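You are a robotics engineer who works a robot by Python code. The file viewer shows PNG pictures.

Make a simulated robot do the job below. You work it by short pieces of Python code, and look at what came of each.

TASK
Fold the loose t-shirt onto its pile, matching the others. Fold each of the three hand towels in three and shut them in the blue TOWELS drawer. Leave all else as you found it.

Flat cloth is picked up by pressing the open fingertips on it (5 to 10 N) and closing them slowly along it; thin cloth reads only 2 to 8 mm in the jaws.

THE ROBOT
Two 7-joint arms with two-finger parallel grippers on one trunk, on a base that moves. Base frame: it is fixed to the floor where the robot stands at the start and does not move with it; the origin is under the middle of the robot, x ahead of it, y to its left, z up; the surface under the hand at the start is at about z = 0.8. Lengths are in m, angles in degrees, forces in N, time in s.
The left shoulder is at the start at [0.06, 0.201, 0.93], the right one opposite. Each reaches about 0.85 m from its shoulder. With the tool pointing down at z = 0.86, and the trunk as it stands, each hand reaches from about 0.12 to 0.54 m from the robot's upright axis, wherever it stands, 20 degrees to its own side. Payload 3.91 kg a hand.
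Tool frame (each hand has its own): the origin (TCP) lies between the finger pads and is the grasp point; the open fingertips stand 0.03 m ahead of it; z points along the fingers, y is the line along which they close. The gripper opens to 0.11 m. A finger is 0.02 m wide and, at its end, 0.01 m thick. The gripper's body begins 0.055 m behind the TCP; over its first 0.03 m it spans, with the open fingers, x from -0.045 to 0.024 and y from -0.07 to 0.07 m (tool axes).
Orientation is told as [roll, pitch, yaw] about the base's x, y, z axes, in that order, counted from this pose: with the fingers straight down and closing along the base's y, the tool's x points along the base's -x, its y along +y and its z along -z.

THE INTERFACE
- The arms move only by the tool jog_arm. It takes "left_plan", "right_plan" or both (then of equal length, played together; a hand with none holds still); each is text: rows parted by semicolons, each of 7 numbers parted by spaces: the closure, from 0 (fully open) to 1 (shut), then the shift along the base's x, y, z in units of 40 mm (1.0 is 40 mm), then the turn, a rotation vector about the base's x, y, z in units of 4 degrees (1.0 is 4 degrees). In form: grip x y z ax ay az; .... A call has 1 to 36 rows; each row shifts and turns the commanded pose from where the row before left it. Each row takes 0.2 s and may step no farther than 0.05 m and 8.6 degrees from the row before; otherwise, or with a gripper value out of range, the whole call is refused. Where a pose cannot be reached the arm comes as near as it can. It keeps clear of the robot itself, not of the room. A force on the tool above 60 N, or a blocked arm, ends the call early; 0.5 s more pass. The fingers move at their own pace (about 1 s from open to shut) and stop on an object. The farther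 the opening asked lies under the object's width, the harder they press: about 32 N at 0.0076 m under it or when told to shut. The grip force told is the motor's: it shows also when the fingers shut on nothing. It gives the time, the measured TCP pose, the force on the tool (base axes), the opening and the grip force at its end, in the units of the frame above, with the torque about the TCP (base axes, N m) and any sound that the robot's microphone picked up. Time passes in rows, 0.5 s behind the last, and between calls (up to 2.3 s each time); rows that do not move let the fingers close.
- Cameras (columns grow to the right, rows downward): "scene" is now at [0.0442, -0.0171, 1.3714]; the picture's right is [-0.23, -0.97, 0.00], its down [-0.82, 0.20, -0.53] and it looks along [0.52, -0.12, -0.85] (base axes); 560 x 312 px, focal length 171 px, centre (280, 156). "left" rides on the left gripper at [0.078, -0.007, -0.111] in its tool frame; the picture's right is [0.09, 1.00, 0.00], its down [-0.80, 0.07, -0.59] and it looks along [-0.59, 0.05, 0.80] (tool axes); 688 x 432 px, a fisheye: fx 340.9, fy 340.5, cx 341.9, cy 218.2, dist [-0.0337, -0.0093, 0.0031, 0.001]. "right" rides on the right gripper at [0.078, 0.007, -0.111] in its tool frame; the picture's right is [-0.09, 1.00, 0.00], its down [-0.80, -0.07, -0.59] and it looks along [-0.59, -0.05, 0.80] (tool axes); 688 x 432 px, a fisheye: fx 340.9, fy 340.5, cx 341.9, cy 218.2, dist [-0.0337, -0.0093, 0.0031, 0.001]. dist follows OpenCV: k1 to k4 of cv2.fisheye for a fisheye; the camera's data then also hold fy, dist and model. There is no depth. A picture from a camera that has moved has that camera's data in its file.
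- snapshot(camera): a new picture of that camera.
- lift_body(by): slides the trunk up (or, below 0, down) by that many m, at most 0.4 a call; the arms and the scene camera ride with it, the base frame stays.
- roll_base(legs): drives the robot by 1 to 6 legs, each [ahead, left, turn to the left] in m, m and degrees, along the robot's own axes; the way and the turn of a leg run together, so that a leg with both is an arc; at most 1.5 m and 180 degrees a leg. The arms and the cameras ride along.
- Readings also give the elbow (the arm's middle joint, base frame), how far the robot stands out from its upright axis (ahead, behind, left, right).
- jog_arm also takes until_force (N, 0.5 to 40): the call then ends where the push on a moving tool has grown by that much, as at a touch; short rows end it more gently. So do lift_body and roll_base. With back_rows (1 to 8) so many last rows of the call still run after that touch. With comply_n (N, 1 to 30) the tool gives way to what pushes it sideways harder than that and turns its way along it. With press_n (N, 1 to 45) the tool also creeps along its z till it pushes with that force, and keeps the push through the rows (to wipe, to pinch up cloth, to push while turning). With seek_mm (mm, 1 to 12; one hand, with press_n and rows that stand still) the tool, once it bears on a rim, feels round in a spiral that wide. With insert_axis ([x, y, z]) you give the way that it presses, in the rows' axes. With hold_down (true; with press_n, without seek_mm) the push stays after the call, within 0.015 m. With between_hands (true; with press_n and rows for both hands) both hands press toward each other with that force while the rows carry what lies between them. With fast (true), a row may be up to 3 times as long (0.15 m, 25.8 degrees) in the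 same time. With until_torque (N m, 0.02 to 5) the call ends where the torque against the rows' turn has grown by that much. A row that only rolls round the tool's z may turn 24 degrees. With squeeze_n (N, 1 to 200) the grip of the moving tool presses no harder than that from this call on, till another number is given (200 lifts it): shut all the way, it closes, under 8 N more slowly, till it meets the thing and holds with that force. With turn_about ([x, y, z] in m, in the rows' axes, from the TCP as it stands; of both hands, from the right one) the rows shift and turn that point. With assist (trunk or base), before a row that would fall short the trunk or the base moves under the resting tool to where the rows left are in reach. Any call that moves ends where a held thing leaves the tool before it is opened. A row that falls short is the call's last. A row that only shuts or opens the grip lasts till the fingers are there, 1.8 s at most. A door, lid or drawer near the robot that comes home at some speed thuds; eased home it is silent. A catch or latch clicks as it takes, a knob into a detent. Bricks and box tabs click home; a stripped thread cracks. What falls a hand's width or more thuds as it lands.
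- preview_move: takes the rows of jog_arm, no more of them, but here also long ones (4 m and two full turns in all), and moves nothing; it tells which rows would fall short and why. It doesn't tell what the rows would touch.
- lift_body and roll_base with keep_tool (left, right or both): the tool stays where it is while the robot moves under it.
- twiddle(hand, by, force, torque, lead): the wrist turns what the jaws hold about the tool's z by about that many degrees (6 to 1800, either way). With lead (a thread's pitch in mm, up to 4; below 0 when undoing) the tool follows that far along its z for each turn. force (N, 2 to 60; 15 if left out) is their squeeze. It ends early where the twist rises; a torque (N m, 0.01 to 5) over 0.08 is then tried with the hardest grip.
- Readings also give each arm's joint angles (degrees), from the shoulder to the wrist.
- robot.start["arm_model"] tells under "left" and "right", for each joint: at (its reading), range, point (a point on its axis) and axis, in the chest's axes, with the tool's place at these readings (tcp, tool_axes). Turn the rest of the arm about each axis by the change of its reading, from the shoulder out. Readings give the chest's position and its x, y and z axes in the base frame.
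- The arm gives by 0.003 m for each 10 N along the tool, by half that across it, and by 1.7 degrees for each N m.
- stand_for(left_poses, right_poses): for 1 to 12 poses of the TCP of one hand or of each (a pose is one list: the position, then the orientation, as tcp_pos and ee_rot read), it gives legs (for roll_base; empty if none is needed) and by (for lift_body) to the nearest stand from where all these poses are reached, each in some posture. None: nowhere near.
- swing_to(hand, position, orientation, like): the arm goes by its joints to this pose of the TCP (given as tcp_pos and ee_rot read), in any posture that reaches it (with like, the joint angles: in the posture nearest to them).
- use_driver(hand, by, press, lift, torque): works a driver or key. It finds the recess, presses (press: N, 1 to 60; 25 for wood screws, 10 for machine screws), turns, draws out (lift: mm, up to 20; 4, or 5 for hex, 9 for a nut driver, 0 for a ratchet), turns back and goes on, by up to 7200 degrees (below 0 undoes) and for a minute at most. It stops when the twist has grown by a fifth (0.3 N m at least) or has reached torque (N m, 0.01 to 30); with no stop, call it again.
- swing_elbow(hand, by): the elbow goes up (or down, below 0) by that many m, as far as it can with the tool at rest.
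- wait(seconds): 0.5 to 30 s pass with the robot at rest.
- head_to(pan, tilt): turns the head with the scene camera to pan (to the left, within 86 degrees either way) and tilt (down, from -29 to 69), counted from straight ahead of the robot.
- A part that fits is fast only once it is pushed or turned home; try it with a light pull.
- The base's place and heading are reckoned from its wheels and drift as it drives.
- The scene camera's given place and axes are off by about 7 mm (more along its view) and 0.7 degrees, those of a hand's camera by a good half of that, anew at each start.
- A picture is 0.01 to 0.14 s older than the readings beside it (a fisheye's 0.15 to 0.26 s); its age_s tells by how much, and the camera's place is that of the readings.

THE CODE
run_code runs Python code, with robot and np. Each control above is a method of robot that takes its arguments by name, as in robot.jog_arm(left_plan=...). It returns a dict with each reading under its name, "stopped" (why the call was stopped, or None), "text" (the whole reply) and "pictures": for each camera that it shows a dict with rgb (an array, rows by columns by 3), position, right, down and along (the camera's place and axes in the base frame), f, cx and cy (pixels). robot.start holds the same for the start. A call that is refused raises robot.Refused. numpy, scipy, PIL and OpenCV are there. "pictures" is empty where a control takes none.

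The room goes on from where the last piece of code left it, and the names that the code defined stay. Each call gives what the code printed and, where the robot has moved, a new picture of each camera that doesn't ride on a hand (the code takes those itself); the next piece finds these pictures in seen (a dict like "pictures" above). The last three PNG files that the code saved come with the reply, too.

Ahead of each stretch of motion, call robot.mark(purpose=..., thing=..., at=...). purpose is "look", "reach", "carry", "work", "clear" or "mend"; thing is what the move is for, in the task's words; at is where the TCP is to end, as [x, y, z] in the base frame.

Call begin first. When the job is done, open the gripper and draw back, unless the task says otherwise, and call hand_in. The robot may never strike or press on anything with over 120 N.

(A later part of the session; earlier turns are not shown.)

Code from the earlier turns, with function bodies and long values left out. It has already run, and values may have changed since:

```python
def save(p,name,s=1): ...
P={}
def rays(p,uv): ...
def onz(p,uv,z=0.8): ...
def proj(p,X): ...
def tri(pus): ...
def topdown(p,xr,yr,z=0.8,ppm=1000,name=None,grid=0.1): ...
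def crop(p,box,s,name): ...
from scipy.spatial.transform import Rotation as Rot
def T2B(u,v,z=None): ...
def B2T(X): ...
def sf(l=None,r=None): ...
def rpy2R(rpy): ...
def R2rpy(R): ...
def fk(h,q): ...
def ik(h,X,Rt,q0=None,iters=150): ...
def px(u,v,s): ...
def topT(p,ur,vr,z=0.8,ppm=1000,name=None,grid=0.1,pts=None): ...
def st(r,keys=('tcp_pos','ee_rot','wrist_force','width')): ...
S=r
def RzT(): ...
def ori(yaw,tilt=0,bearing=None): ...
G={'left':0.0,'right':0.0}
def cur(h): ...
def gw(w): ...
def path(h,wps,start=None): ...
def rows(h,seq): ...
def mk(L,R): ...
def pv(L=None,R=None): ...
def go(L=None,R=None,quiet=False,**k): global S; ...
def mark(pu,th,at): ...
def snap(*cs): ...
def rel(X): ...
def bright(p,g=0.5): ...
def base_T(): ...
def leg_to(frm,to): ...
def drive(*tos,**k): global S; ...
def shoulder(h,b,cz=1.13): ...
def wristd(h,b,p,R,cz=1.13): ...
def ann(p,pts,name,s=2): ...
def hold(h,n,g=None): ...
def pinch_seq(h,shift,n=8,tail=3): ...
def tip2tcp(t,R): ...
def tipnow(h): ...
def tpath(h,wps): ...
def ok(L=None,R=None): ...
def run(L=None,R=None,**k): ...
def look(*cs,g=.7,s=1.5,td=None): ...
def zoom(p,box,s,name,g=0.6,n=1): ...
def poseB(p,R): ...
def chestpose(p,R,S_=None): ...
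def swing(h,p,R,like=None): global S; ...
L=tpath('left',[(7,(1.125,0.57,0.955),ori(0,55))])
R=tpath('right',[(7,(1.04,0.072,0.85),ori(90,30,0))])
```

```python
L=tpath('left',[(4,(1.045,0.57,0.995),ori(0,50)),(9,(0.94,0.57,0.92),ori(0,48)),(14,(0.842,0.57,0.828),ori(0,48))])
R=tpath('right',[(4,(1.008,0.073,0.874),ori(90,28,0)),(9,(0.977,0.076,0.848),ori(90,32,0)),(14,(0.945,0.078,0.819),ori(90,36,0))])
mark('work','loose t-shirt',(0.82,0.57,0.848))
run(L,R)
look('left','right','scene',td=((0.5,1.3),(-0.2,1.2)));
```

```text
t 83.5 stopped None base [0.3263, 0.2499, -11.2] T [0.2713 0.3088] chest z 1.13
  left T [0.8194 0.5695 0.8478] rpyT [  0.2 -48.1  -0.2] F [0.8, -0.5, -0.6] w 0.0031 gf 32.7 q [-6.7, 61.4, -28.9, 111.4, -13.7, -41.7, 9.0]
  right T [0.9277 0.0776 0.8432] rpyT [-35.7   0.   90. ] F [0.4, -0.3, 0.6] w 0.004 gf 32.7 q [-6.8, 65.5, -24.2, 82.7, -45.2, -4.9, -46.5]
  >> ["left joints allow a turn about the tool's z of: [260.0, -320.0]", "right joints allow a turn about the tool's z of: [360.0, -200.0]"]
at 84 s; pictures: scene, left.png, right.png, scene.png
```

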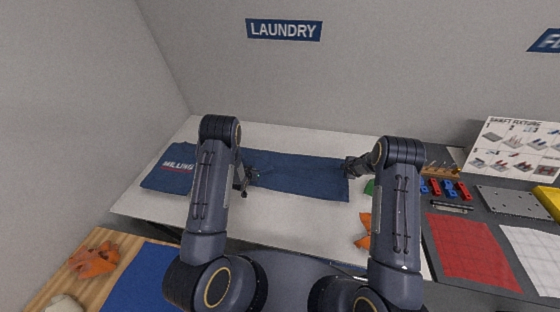

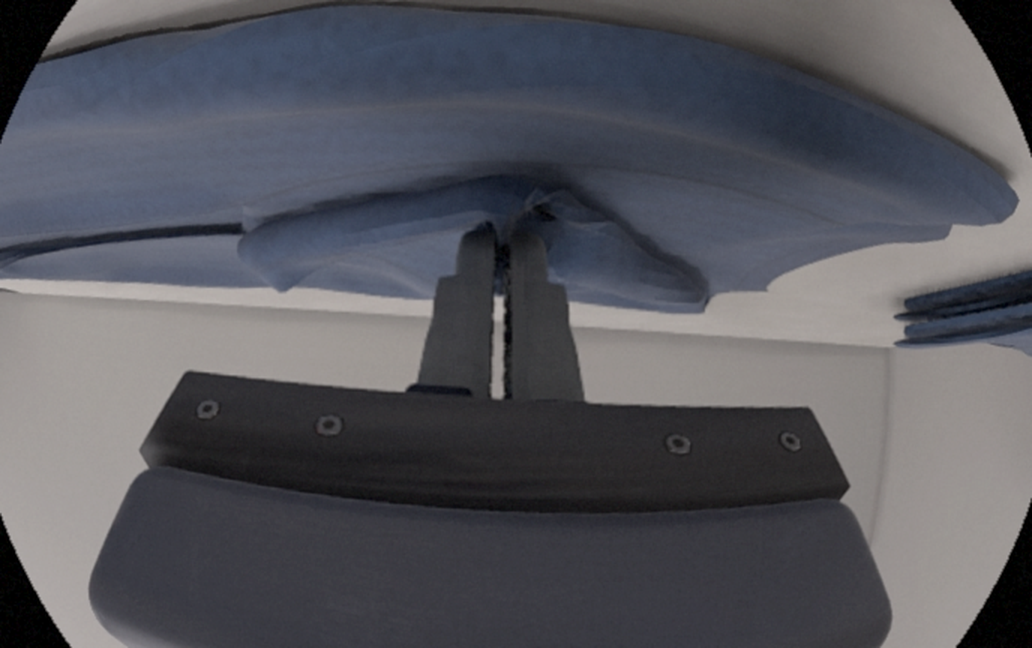

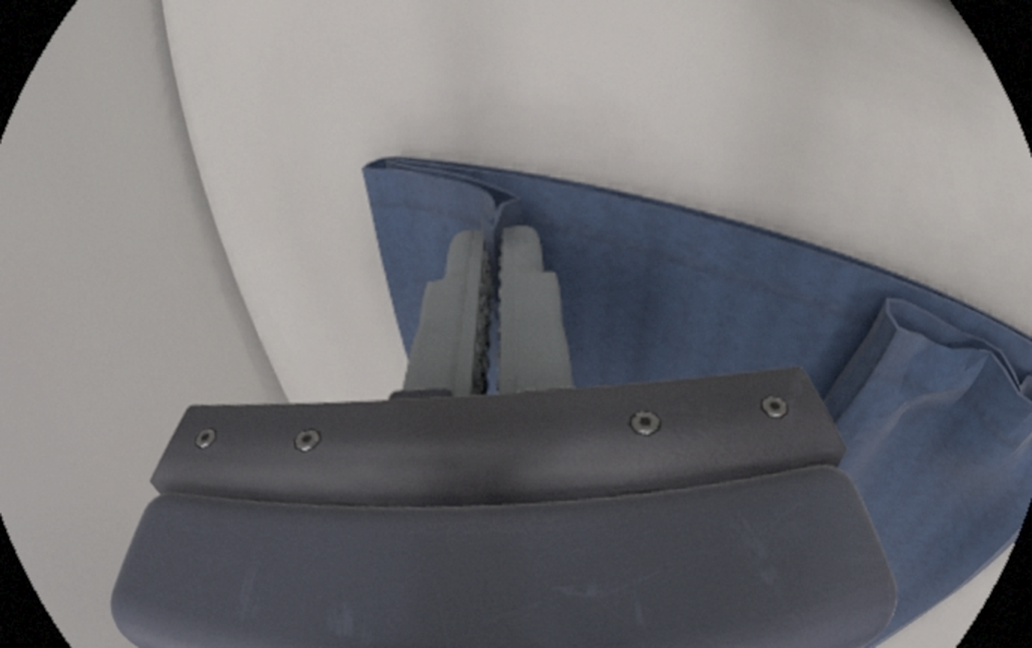

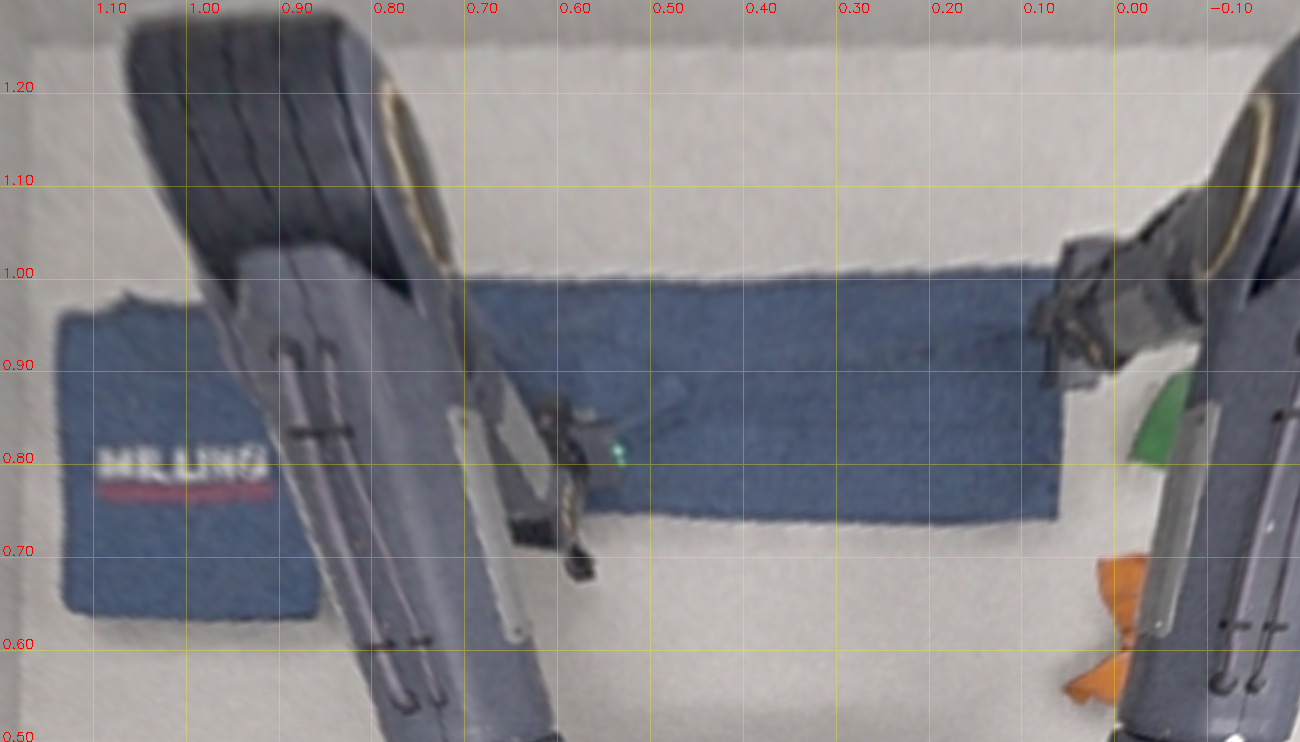

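```python
L=tpath('left',[(3,(0.84,0.57,0.829),None,gw(0.035)),(5,(0.832,0.57,0.832),None,gw(0.04)),(9,(0.79,0.575,0.88),ori(0,38)),(15,(0.80,0.60,1.0),ori(-10,10))])
R=tpath('right',[(3,(0.943,0.078,0.824),None,gw(0.02)),(5,(0.938,0.078,0.83),None,gw(0.025)),(9,(0.905,0.078,0.88),ori(90,26,0)),(15,(0.86,0.12,1.0),ori(80,0,0),gw(0.04))])
mark('clear','loose t-shirt',(0.80,0.60,1.03))
run(L,R)
look('left','right','scene',td=((0.5,1.3),(-0.2,1.2)));
```

```text
t 87.9 stopped None base [0.3263, 0.2499, -11.2] T [0.2713 0.3088] chest z 1.1289
  left T [0.7947 0.6021 1.0295] rpyT [  0.1  -9.7 -10. ] F [0.0, -0.3, 0.0] w 0.0407 gf 0.0 q [7.0, 29.2, 0.0, 92.8, -22.9, 48.0, -4.9]
  right T [0.8596 0.1205 1.03  ] rpyT [ 0.  -0.1 80. ] F [0.0, 0.0, -0.1] w 0.0401 gf 0.0 q [0.8, 46.7, 10.4, 69.4, -29.5, 69.4, -61.5]
  >> ["left joints allow a turn about the tool's z of: [190.0, -240.0]", "right joints allow a turn about the tool's z of: [280.0, -120.0]"]
at 88 s; pictures: scene, left.png, right.png, scene.png
```

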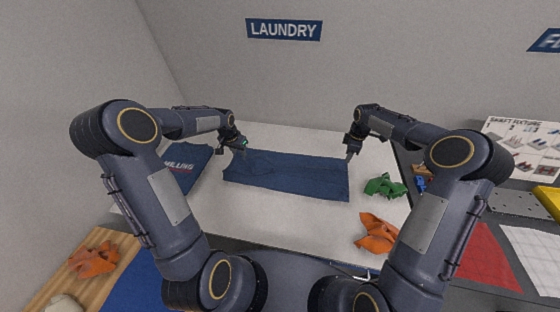

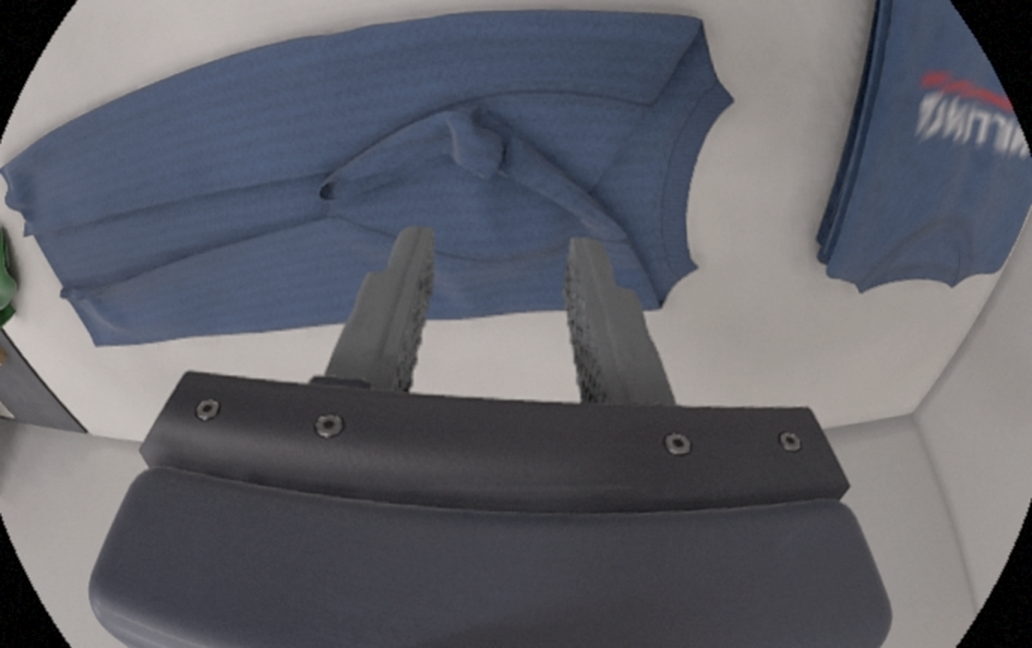

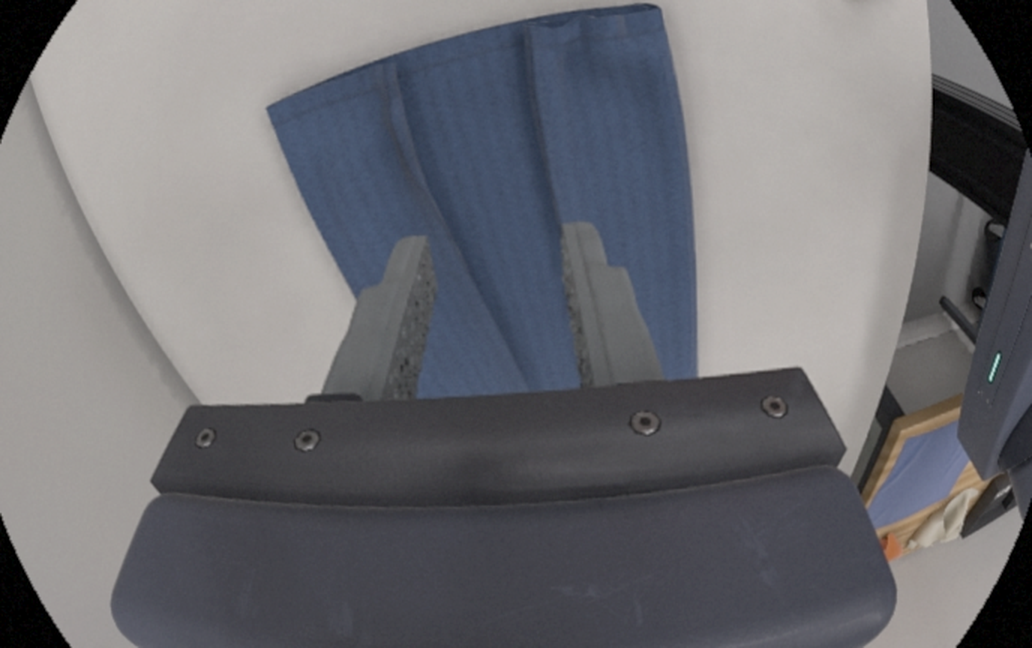

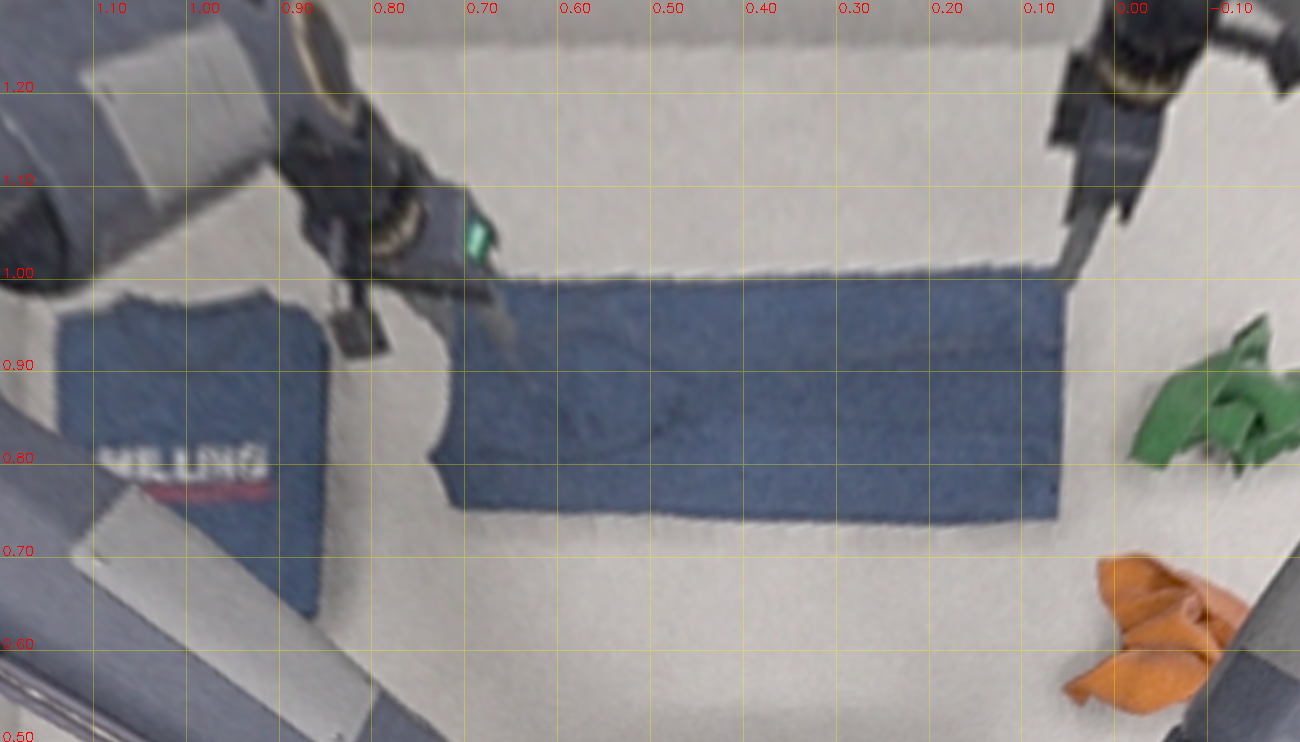

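```python
P['leftA']=P['left_'];P['rightA']=P['right_']
zoom(P['left_'],(180,0,520,230),4,'c1.png',g=0.7)
topT(bright(P['left_'],.6),(0.65,1.1),(0.0,1.2),z=0.808,name='td.png',ppm=1200)
print(B2T(onz(P['left_'],[px(*a,1.5) for a in [(701,18),(733,99),(697,267),(661,307),(95,345),(0,168),(688,210)]],0.806)))
print(B2T(onz(P['right_'],[px(*a,1.5) for a in [(266,107),(660,6),(470,30)]],0.806)))
```

```text
[[0.7599 0.7205 0.806 ]
 [0.8174 0.7477 0.806 ]
 [0.9689 0.739  0.806 ]
 [1.014  0.7123 0.806 ]
 [1.024  0.0221 0.806 ]
 [0.7428 0.0475 0.806 ]
 [0.9112 0.7233 0.806 ]]
[[1.0222 0.0523 0.806 ]
 [0.747  0.0624 0.806 ]
 [0.8696 0.0528 0.806 ]]
at 88 s; pictures: c1.png, td.png
```

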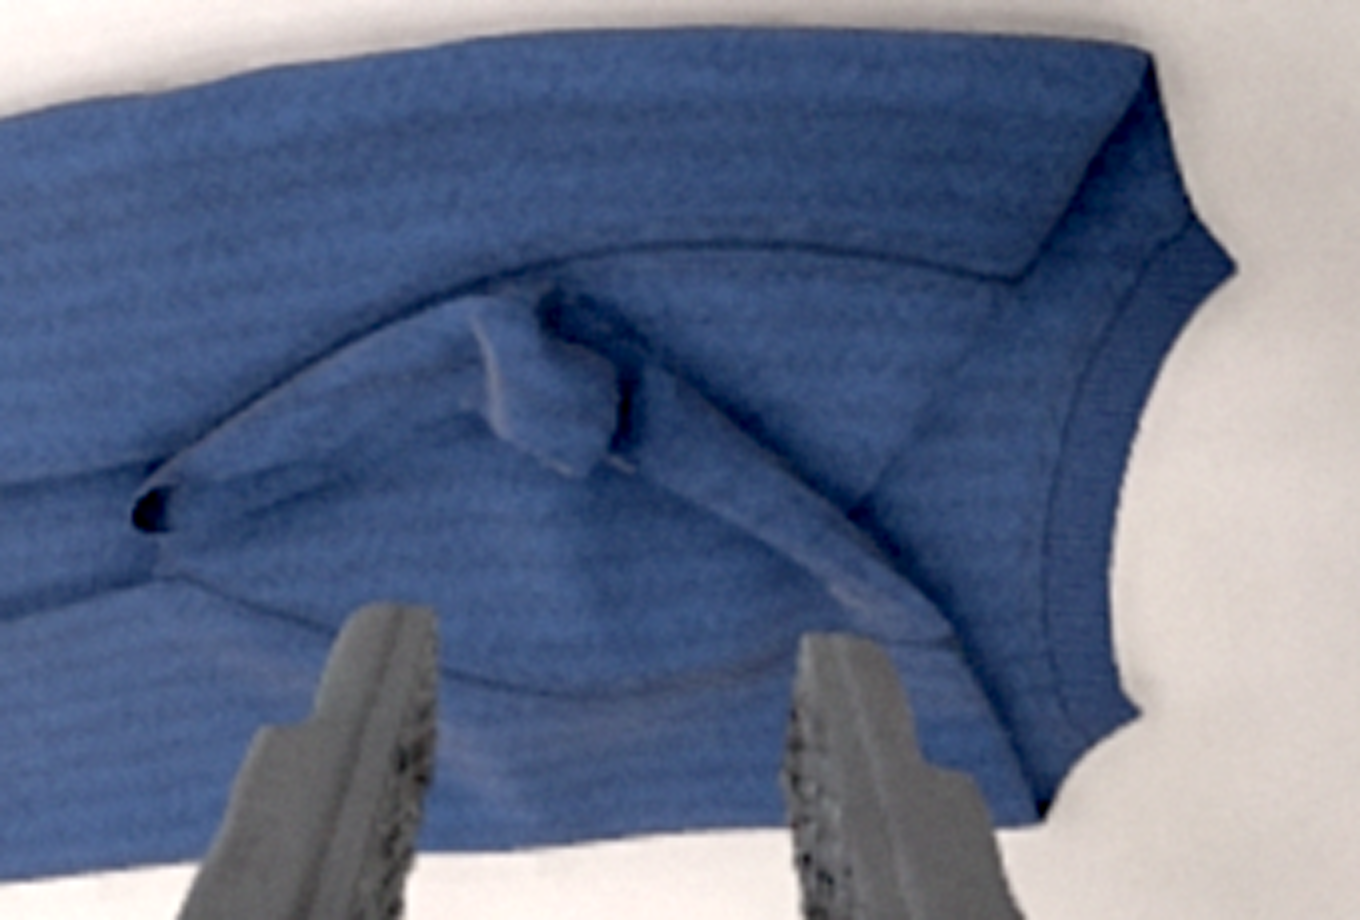

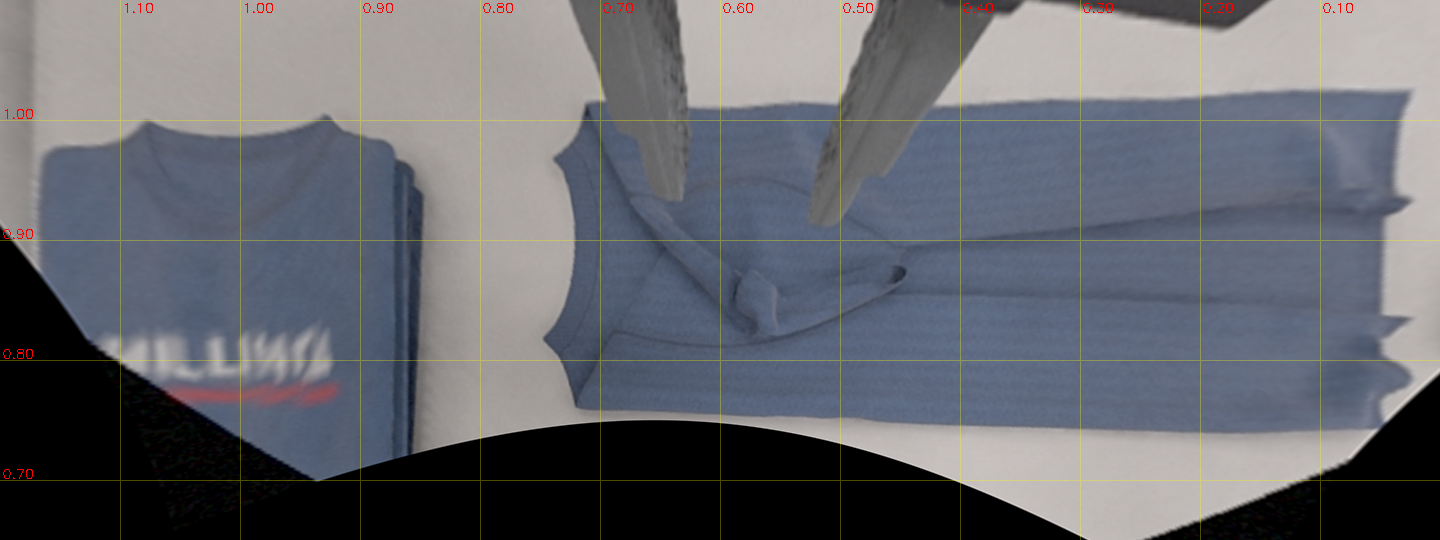

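```python
def emu(b,p,R):
    """pose (table frame) as seen from stand b, mapped to the present stand"""
    c=base_T(); d=np.radians(c[2]-b[2]); Z=Rot.from_euler('z',d).as_matrix()
    q=Z@(np.array(p,float)-np.r_[b[:2],0])+np.r_[c[:2],0]
    return q,Z@R
def pvt(b,Ls,Rs):
    """Ls,Rs: lists of (tip,R); long rows"""
    f=lambda s,h:[(*emu(b,tip2tcp(t,R),R),G[h]) for t,R in s] if s else None
    try: return robot.preview_move(**mk(f(Ls,'left'),f(Rs,'right')))['text'][:420]
    except Exception as e: return 'ERR '+str(e)
for b in [(0.44,0.32,12),(0.46,0.30,25),(0.48,0.30,35)]:
  for (lo,ro) in [(ori(0),ori(0)),(ori(0,15),ori(0,30)),(ori(0),ori(0,20,180)),(ori(0),ori(90,35))]:
    print(b,R2rpy(lo).round(),R2rpy(ro).round(),pvt(b,[((1.0,0.71,0.95),lo),((1.0,0.71,0.95),lo),((1.0,0.71,0.805),lo)],[((0.78,0.45,0.9),ro),((0.775,0.705,0.86),ro),((0.775,0.705,0.805),ro)]))
```

```text
(0.44, 0.32, 12) [0. 0. 0.] [0. 0. 0.] every row is in reach
(0.44, 0.32, 12) [  0. -15.   0.] [  0. -30.   0.] every row is in reach
(0.44, 0.32, 12) [0. 0. 0.] [ 0. 20.  0.] right hand would fall short: row 3 (row 3: joint 4 at its end (1 is at the shoulder); short by 0.036 m and 0.0 degrees; no clear posture reaches the last pose from here; it does with the base 0.1 m ahead and 0.0 to the left; it does with the tool turned by [26.0, -11.0, -10.0] degrees about the base axes; with assist the robot looks for a place from which the rows are in reach)
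(0.44, 0.32, 12) [0. 0. 0.] [  0. -35.  90.] every row is in reach
(0.46, 0.3, 25) [0. 0. 0.] [0. 0. 0.] left hand would fall short: row 3 (row 3: the arm would meet the other arm; short by 0.005 m and 0.0 degrees; another posture of the arm reaches the last pose; with assist the robot looks for a place from which the rows are in reach)
(0.46, 0.3, 25) [  0. -15.   0.] [  0. -30.   0.] every row is in reach
(0.46, 0.3, 25) [0. 0. 0.] [ 0. 20.  0.] left hand would fall short: row 3 (row 3: the arm would meet the other arm; short by 0.008 m and 0.0 degrees; another posture of the arm reaches the last pose; with assist the robot looks for a place from which the rows are in reach)
(0.46, 0.3, 25) [0. 0. 0.] [  0. -35.  90.] every row is in reach
(0.48, 0.3, 35) [0. 0. 0.] [0. 0. 0.] left hand would fall short: row 3 (row 3: the arm would meet the other arm; short by 0.134 m and 0.0 degrees; another posture of the arm reaches the last pose; with assist the robot looks for a place from which the rows are in reach)
(0.48, 0.3, 35) [  0. -15.   0.] [  0. -30.   0.] left hand would fall short: row 3 (row 3: the arm would meet the other arm; short by 0.012 m and 0.0 degrees; another posture of the arm reaches the last pose; with assist the robot looks for a place from which the rows are in reach)
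(0.48, 0.3, 35) [0. 0. 0.] [ 0. 20.  0.] left hand would fall short: row 3 (row 3: the arm would meet the other arm; short by 0.092 m and 0.0 degrees; another posture of the arm reaches the last pose; with assist the robot looks for a place from which the rows are in reach)
(0.48, 0.3, 35) [0. 0. 0.] [  0. -35.  90.] every row is in reach
at 88 s; pictures: scene
```

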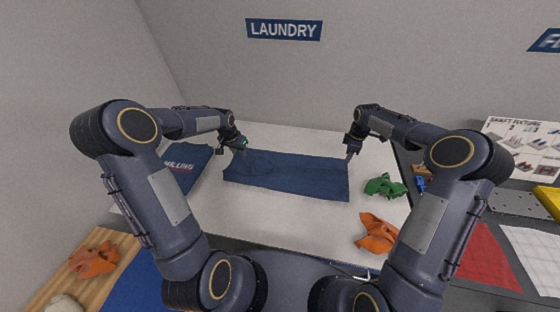

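```python
A=(0.47,0.30,12);B=(0.47,0.24,-20)
lo,ro=ori(0,8),ori(0,12)
print(pvt(A,[((1.0,0.71,0.95),lo),((1.0,0.71,0.95),lo),((1.0,0.71,0.805),lo),((1.0,0.40,1.10),ori(0,20,90))],[((0.78,0.45,0.9),ro),((0.775,0.705,0.86),ro),((0.775,0.705,0.805),ro),((0.775,0.40,1.10),ori(0,20,90))]))
print(pvt(B,[((1.0,0.40,1.10),ori(0,20,90)),((1.0,0.40,1.10),ori(0,20,90)),((1.0,0.1,0.825),ori(0,33,90))],[((0.775,0.2,1.1),ori(0,20,90)),((0.775,0.40,1.10),ori(0,20,90)),((0.775,0.10,0.825),ori(0,33,90))]))
```

```text
every row is in reach
every row is in reach
at 88 s; pictures: scene
```

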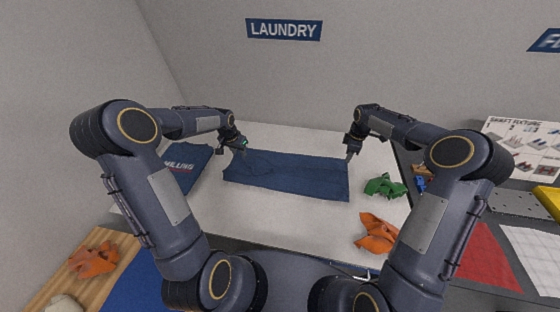

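```python
mark('reach','loose t-shirt',(0.998,0.70,0.835))
drive(A)
L=tpath('left',[(10,(0.998,0.70,0.90),lo,gw(0.034)),(18,(0.998,0.70,0.875))])
R=tpath('right',[(10,(0.82,0.50,0.94),ori(35,8),gw(0.034)),(18,(0.777,0.705,0.875),ro)])
run(L,R)
look('left','right');
```

```text
t 89.9 stopped None base [0.5225, 0.2013, 1.2] T [0.4732 0.2994] chest z 1.1288
  left T [0.9207 0.6972 1.029 ] rpyT [ 0.1 -9.7  2.3] F [-0.1, -0.1, -0.6] w 0.0407 gf 0.0 q [7.0, 29.3, 0.0, 92.7, -22.9, 48.0, -4.8]
  right T [1.0852 0.2406 1.0293] rpyT [-0.1 -0.1 92.2] F [0.3, 0.0, 0.0] w 0.0401 gf 0.0 q [0.8, 46.6, 10.4, 69.7, -29.6, 69.1, -61.4]
t 94.6 stopped None base [0.5224, 0.2013, 1.2] T [0.4731 0.2993] chest z 1.1289
  left T [0.9934 0.7    0.9057] rpyT [-0.2 -8.  -0.1] F [-0.5, 0.1, 0.1] w 0.0346 gf 0.1 q [8.7, 52.7, -0.8, 76.0, -23.8, 42.8, -6.6]
  right T [0.7705 0.7047 0.9052] rpyT [  0.1 -11.8   0.2] F [0.0, 0.1, 0.1] w 0.034 gf 0.0 q [-65.2, 89.5, -11.3, 43.2, -10.2, 62.5, 79.6]
  >> ["left joints allow a turn about the tool's z of: [190.0, -60.0]", "right joints allow a turn about the tool's z of: [80.0, -260.0]"]
at 95 s; pictures: scene, left.png, right.png
```

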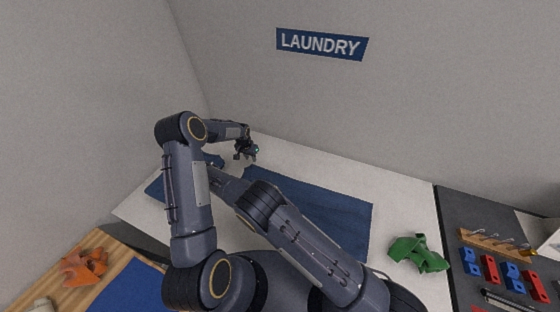

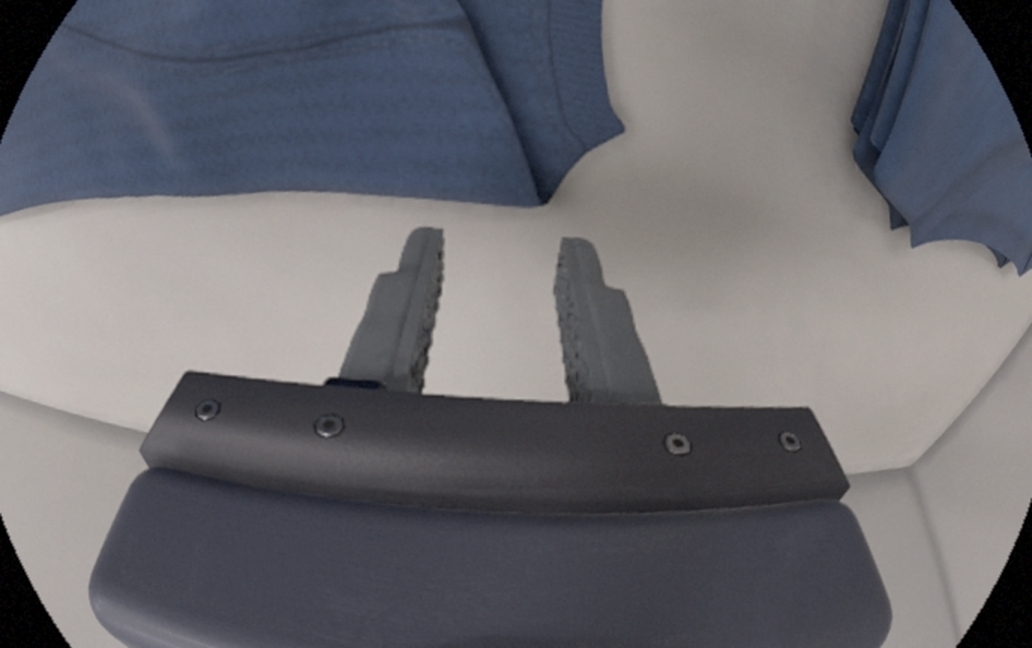

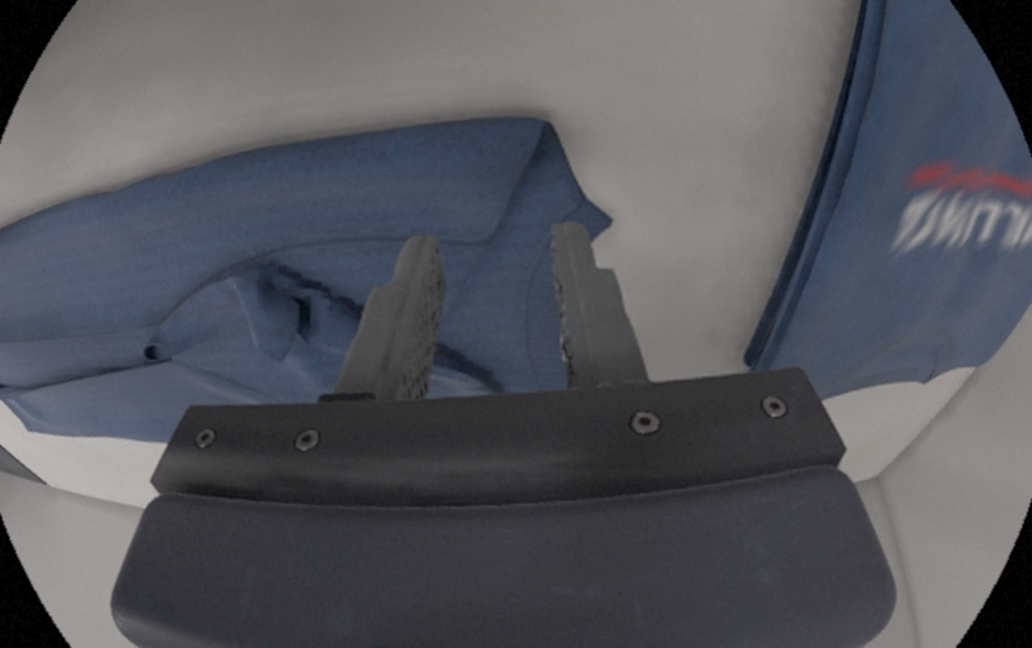

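```python
CORR={}
for h,obs in (('left',[(443,229),(560,238)]),('right',[(439,236),(552,224)])):
    p=P[h+'_']; X=np.array(S[h+'_tcp_pos']); R=rpy2R(S[h+'_ee_rot']); w=S[h+'_width']
    pts=[X+R@np.array([0.01,s*w/2,0.03]) for s in (-1,1)]
    print(h,proj(p,pts)*1.5,obs)
    errs=[]
    for q,o in zip(pts,obs):
        d=rays(p,px(*o,1.5))[0]; v=q-p['position']; errs.append(R.T@(v-d*(v@d)))
    print(errs); CORR[h]=np.mean(errs,0)
```

```text
left [[460.1726 228.0678]
 [572.287  236.9812]] [(443, 229), (560, 238)]
[array([0.0003, 0.0053, 0.0007]), array([ 0.0008,  0.0038, -0.0002])]
right [[454.5345 236.8269]
 [564.497  228.1023]] [(439, 236), (552, 224)]
[array([-0.0011,  0.0048,  0.0005]), array([-0.0014,  0.0038, -0.0008])]
at 95 s; pictures: none, as the robot has not moved
```

```python
def snap(*cs):
    o=[]
    for c in cs:
        p=dict(robot.snapshot(camera=c)['pictures'][c])
        if c in CORR: p['position']=p['position']+rpy2R(S[c+'_ee_rot'])@CORR[c]
        P[c+'_']=p; o.append(p)
    return o
def M(p,pts,z=0.803,s=1.5): return B2T(onz(p,[px(*a,s) for a in pts],z))
a,b_=snap('left','right')
fl=M(a,[(543,205),(625,130),(400,195)],0.806); nr=M(b_,[(546,121),(612,220),(400,128)],0.806); print(fl,nr)
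print('curl',B2T(tri([(b_,px(283,361,1.5)),(P['leftA'],[180+578/4-.4,477/4-.4])])[0]), 'pile corner',B2T(tri([(b_,px(925,384,1.5)),(P['leftA'],px(952,288,1.5))])[0]))
tl=(fl[0,0]-0.018,fl[0,1]-0.016,0.814); tr=(nr[0,0]+0.018,nr[0,1]-0.014,0.814); print(tl,tr)
run(tpath('left',[(5,tl,lo)]),tpath('right',[(5,tr,ro)]))
go(hold('left',6),hold('right',6),press_n=7)
look('left','right');
```

```text
[[1.0166 0.7182 0.806 ]
 [0.9753 0.7479 0.806 ]
 [1.0163 0.6534 0.806 ]] [[0.7631 0.7253 0.806 ]
 [0.8168 0.7544 0.806 ]
 [0.7594 0.6651 0.806 ]]
curl [0.859  0.5788 0.8422] pile corner [0.9943 1.0705 0.8147]
(np.float64(0.9986005447546524), np.float64(0.7021951029556829), 0.814) (np.float64(0.7811240215762694), np.float64(0.7113159702918139), 0.814)
t 96.1 stopped None base [0.5224, 0.2013, 1.2] T [0.4731 0.2993] chest z 1.1289
  left T [0.9941 0.7019 0.8436] rpyT [-0.2 -8.  -0.1] F [-0.2, 0.0, -0.2] w 0.0346 gf 0.1 q [10.6, 60.1, -1.9, 73.8, -24.5, 37.0, -6.7]
  right T [0.7743 0.7103 0.8426] rpyT [ -0.1 -12.1  -0.2] F [0.0, 0.1, 0.3] w 0.034 gf 0.0 q [-63.8, 98.3, -11.8, 36.7, -10.3, 60.4, 80.8]
  >> ["left joints allow a turn about the tool's z of: [190.0, -100.0]", "right joints allow a turn about the tool's z of: [100.0, -260.0]"]
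t 97.9 stopped None base [0.5224, 0.2013, 1.2] T [0.4731 0.2993] chest z 1.129
  left T [0.9965 0.7017 0.8345] rpyT [ 0.1 -7.8 -0.1] F [-1.2, 0.4, 6.8] w 0.0337 gf 0.0 q [10.6, 61.8, -2.2, 72.3, -24.6, 36.9, -6.7]
  right T [0.7764 0.7112 0.8351] rpyT [ -0.2 -12.1  -0.2] F [-1.2, -1.1, 7.4] w 0.0344 gf 0.5 q [-63.2, 100.0, -11.9, 34.5, -10.3, 60.9, 80.5]
  >> ["left joints allow a turn about the tool's z of: [190.0, -110.0]", "right joints allow a turn about the tool's z of: [100.0, -260.0]"]
at 98 s; pictures: scene, left.png, right.png
```

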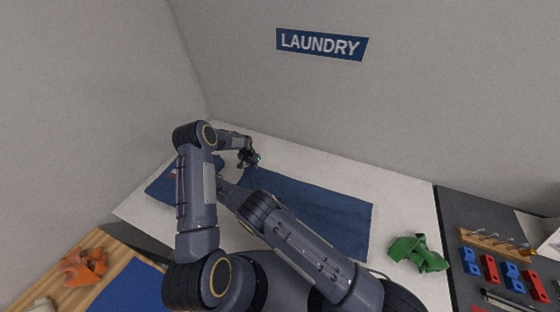

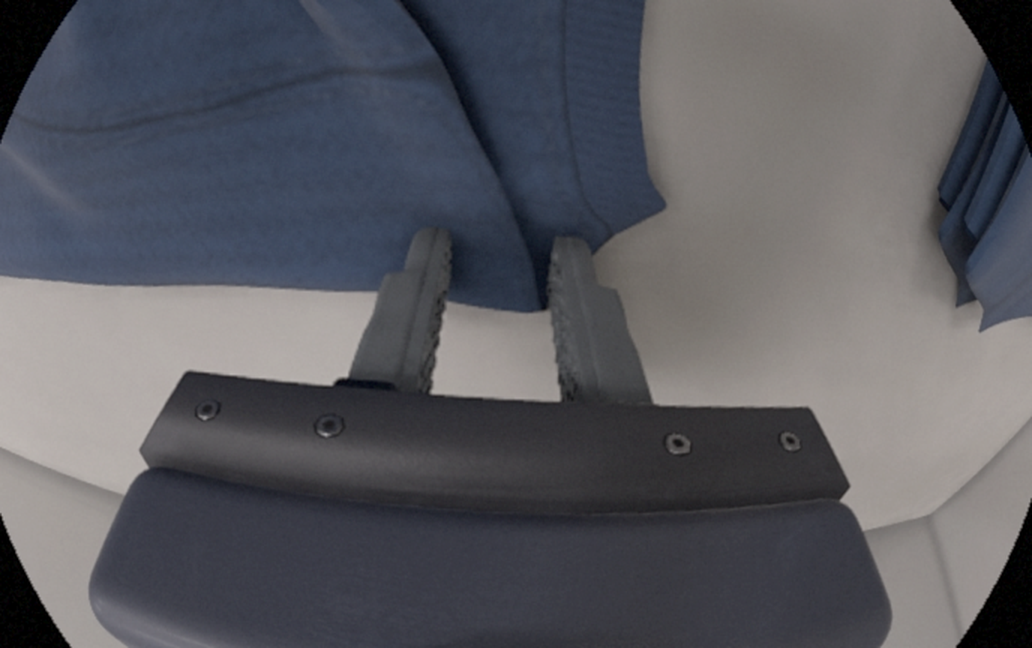

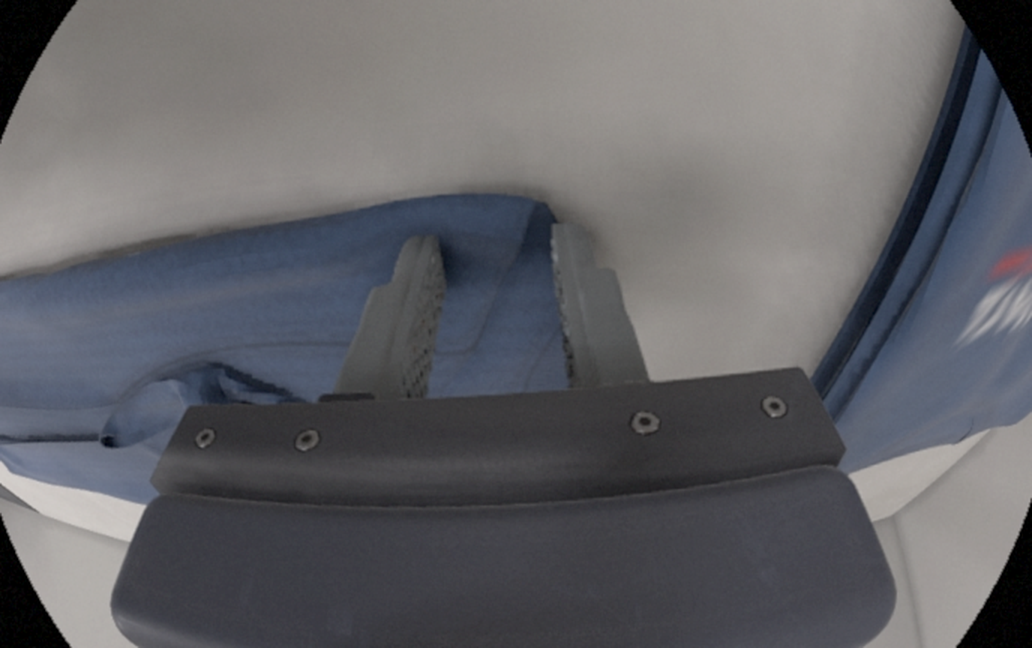

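```python
R=tpath('right',[(3,(0.785,0.705,0.86),ro,gw(0.034)),(10,(0.885,0.58,0.875),ori(0,15),gw(0.004)),(13,(0.888,0.576,0.828)),(21,(0.785,0.573,0.826)),(25,(0.775,0.62,0.885),ro,gw(0.034)),(29,(0.781,0.708,0.87))])
mark('mend','loose t-shirt',(0.78,0.573,0.856))
run(None,R)
look('right');
```

```text
t 104.6 stopped None base [0.5224, 0.2013, 1.2] T [0.4731 0.2993] chest z 1.129
  left T [0.9966 0.7016 0.8345] rpyT [ 0.1 -7.8 -0.1] F [-1.2, 1.0, 7.4] w 0.0337 gf 0.1 q [10.5, 61.7, -2.2, 72.5, -24.6, 36.8, -6.6]
  right T [0.7757 0.7076 0.8959] rpyT [  0.  -12.2   0.1] F [0.4, 0.2, -0.2] w 0.0337 gf 0.1 q [-59.2, 91.2, 3.8, 40.6, -28.4, 65.0, 85.8]
  >> ["right joints allow a turn about the tool's z of: [30.0, -260.0]"]
at 105 s; pictures: scene, right.png
```

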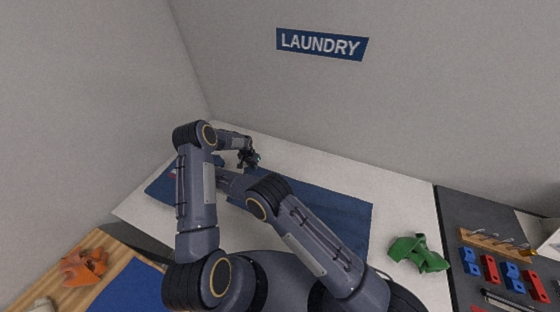

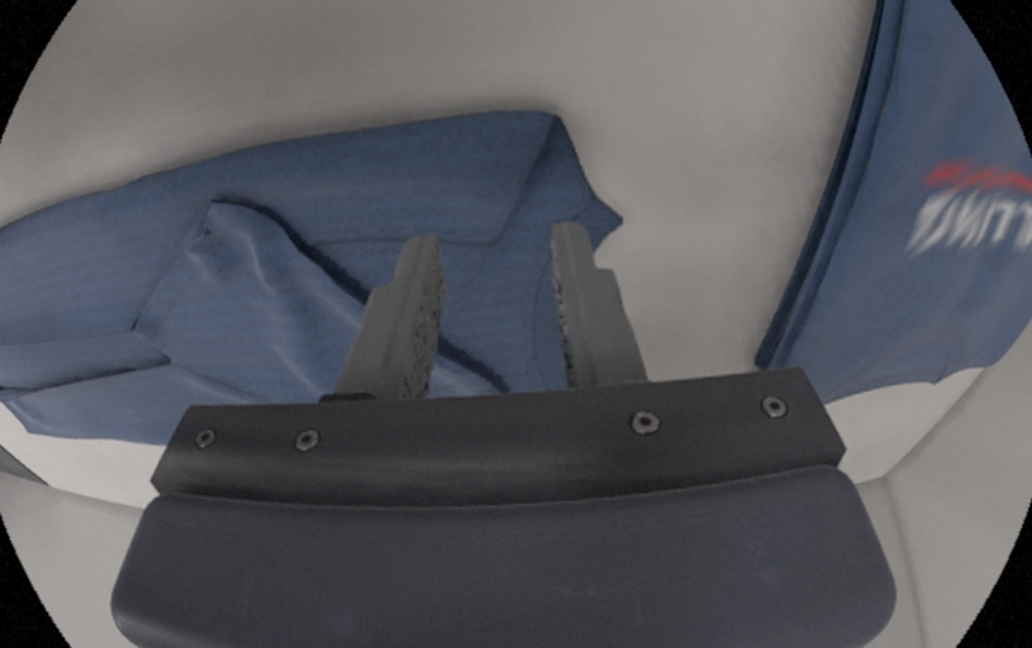

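```python
mark('work','loose t-shirt',(0.777,0.695,0.835))
run(None,tpath('right',[(4,(0.781,0.709,0.811),ro)]))
L=hold('left',3)+pinch_seq('left',(0,-0.013),n=7,tail=4); R=hold('right',3)+pinch_seq('right',(0,-0.013),n=7,tail=4)
go(hold('left',4),hold('right',4),press_n=7)
go(pinch_seq('left',(0,-0.013),n=7,tail=4),pinch_seq('right',(0,-0.013),n=7,tail=4),press_n=7)
a,b_=snap('left','right')
zoom(a,(240,80,440,260),4,'c1.png');zoom(b_,(240,80,440,260),4,'c2.png')
```

```text
t 105.8 stopped None base [0.5224, 0.2013, 1.2] T [0.4731 0.2993] chest z 1.129
  left T [0.9966 0.7017 0.8345] rpyT [ 0.1 -7.8 -0.1] F [-1.5, 0.9, 7.2] w 0.0337 gf 0.0 q [10.5, 61.7, -2.2, 72.5, -24.6, 36.8, -6.6]
  right T [0.7742 0.7093 0.8408] rpyT [ -0.2 -11.7  -0.1] F [0.1, 0.0, 0.3] w 0.0337 gf 0.2 q [-58.5, 98.1, 3.1, 36.7, -28.2, 62.0, 86.0]
  >> ["right joints allow a turn about the tool's z of: [90.0, -260.0]"]
t 106.8 stopped None base [0.5224, 0.2013, 1.2] T [0.4731 0.2993] chest z 1.1291
  left T [0.9965 0.7016 0.8345] rpyT [ 0.1 -7.8 -0.1] F [-0.9, 0.7, 7.0] w 0.0337 gf 0.1 q [10.5, 61.7, -2.2, 72.4, -24.6, 36.8, -6.6]
  right T [0.7755 0.7092 0.8351] rpyT [ -0.2 -11.8   0.1] F [0.0, -0.4, 6.3] w 0.0338 gf 0.2 q [-58.4, 99.1, 3.0, 35.7, -28.2, 62.0, 85.7]
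  >> ["left joints allow a turn about the tool's z of: [190.0, -160.0]", "right joints allow a turn about the tool's z of: [90.0, -260.0]"]
t 109.6 stopped None base [0.5224, 0.2013, 1.2] T [0.4731 0.2993] chest z 1.129
  left T [0.9963 0.6901 0.8345] rpyT [ 0.5 -8.3 -0.2] F [-0.4, 2.1, 7.8] w 0.0049 gf 4.7 q [8.9, 61.5, -3.1, 74.2, -24.9, 35.0, -4.7]
  right T [0.7763 0.6978 0.8352] rpyT [  0.3 -12.   -0.1] F [0.8, 1.5, 6.9] w 0.005 gf 3.7 q [-58.1, 96.0, 2.3, 42.4, -28.7, 58.1, 87.4]
  >> ["left joints allow a turn about the tool's z of: [190.0, -130.0]", "right joints allow a turn about the tool's z of: [100.0, -270.0]"]
at 110 s; pictures: scene, c1.png, c2.png
```

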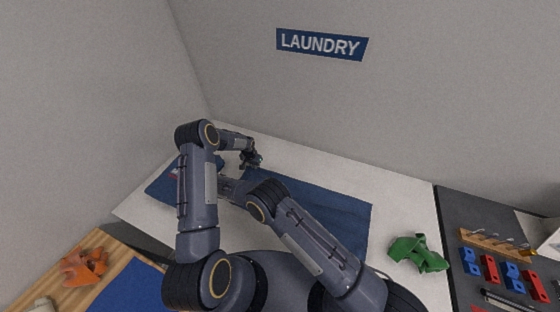

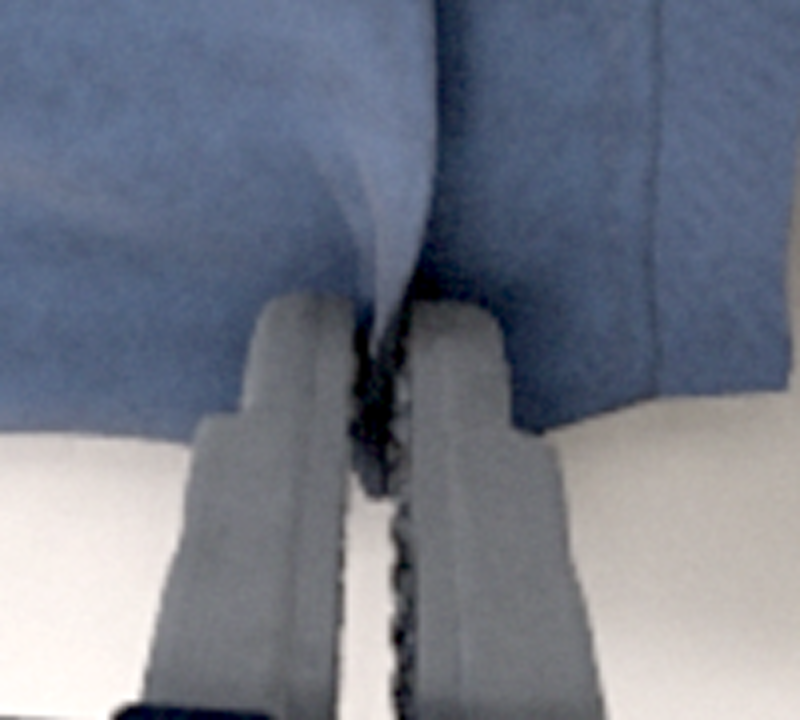

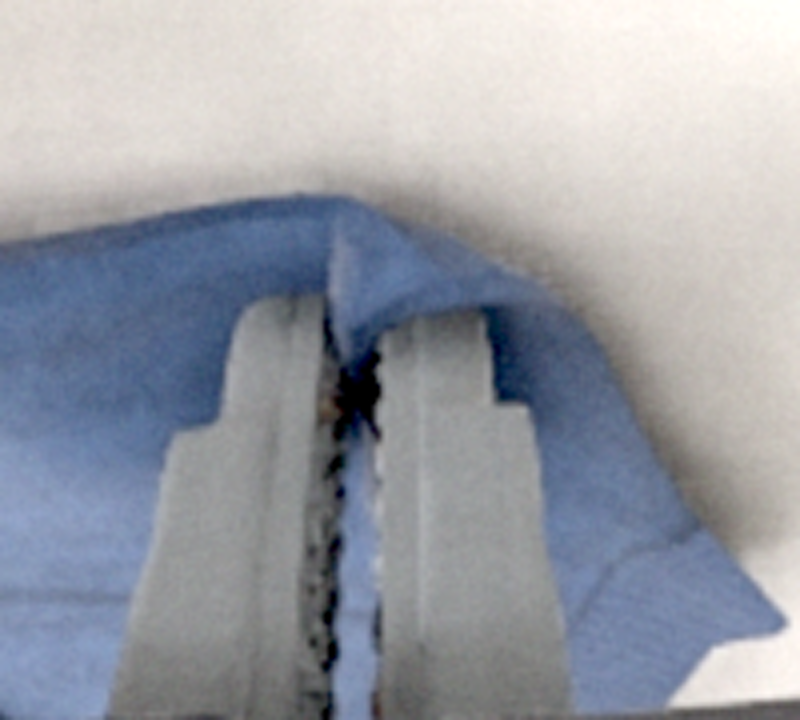

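```python
L=tpath('left',[(2,None),(6,(1.002,0.655,0.845),ori(0,8)),(22,(1.0,0.39,1.095),ori(0,18,70))])
R=tpath('right',[(2,None),(6,(0.779,0.66,0.845),ori(0,12)),(22,(0.775,0.39,1.095),ori(0,18,70))])
mark('work','loose t-shirt',(0.885,0.38,1.125))
run(L[:8],R[:8])
look('left','right');
```

```text
t 111.7 stopped None base [0.5224, 0.2013, 1.2] T [0.4731 0.2993] chest z 1.1289
  left T [0.9974 0.6294 0.8962] rpyT [ 2.  -7.5 -0.1] F [-0.4, 0.0, 0.3] w 0.0022 gf 32.0 q [-2.1, 54.7, -5.7, 80.8, -25.1, 38.8, 4.3]
  right T [0.7721 0.6329 0.8948] rpyT [  1.9 -11.3  -0.3] F [0.7, 0.4, -0.1] w 0.0023 gf 31.5 q [-57.8, 77.2, 0.6, 70.3, -29.3, 47.9, 91.3]
  >> ["left joints allow a turn about the tool's z of: [200.0, -100.0]", "right joints allow a turn about the tool's z of: [90.0, -280.0]"]
at 112 s; pictures: scene, left.png, right.png
```

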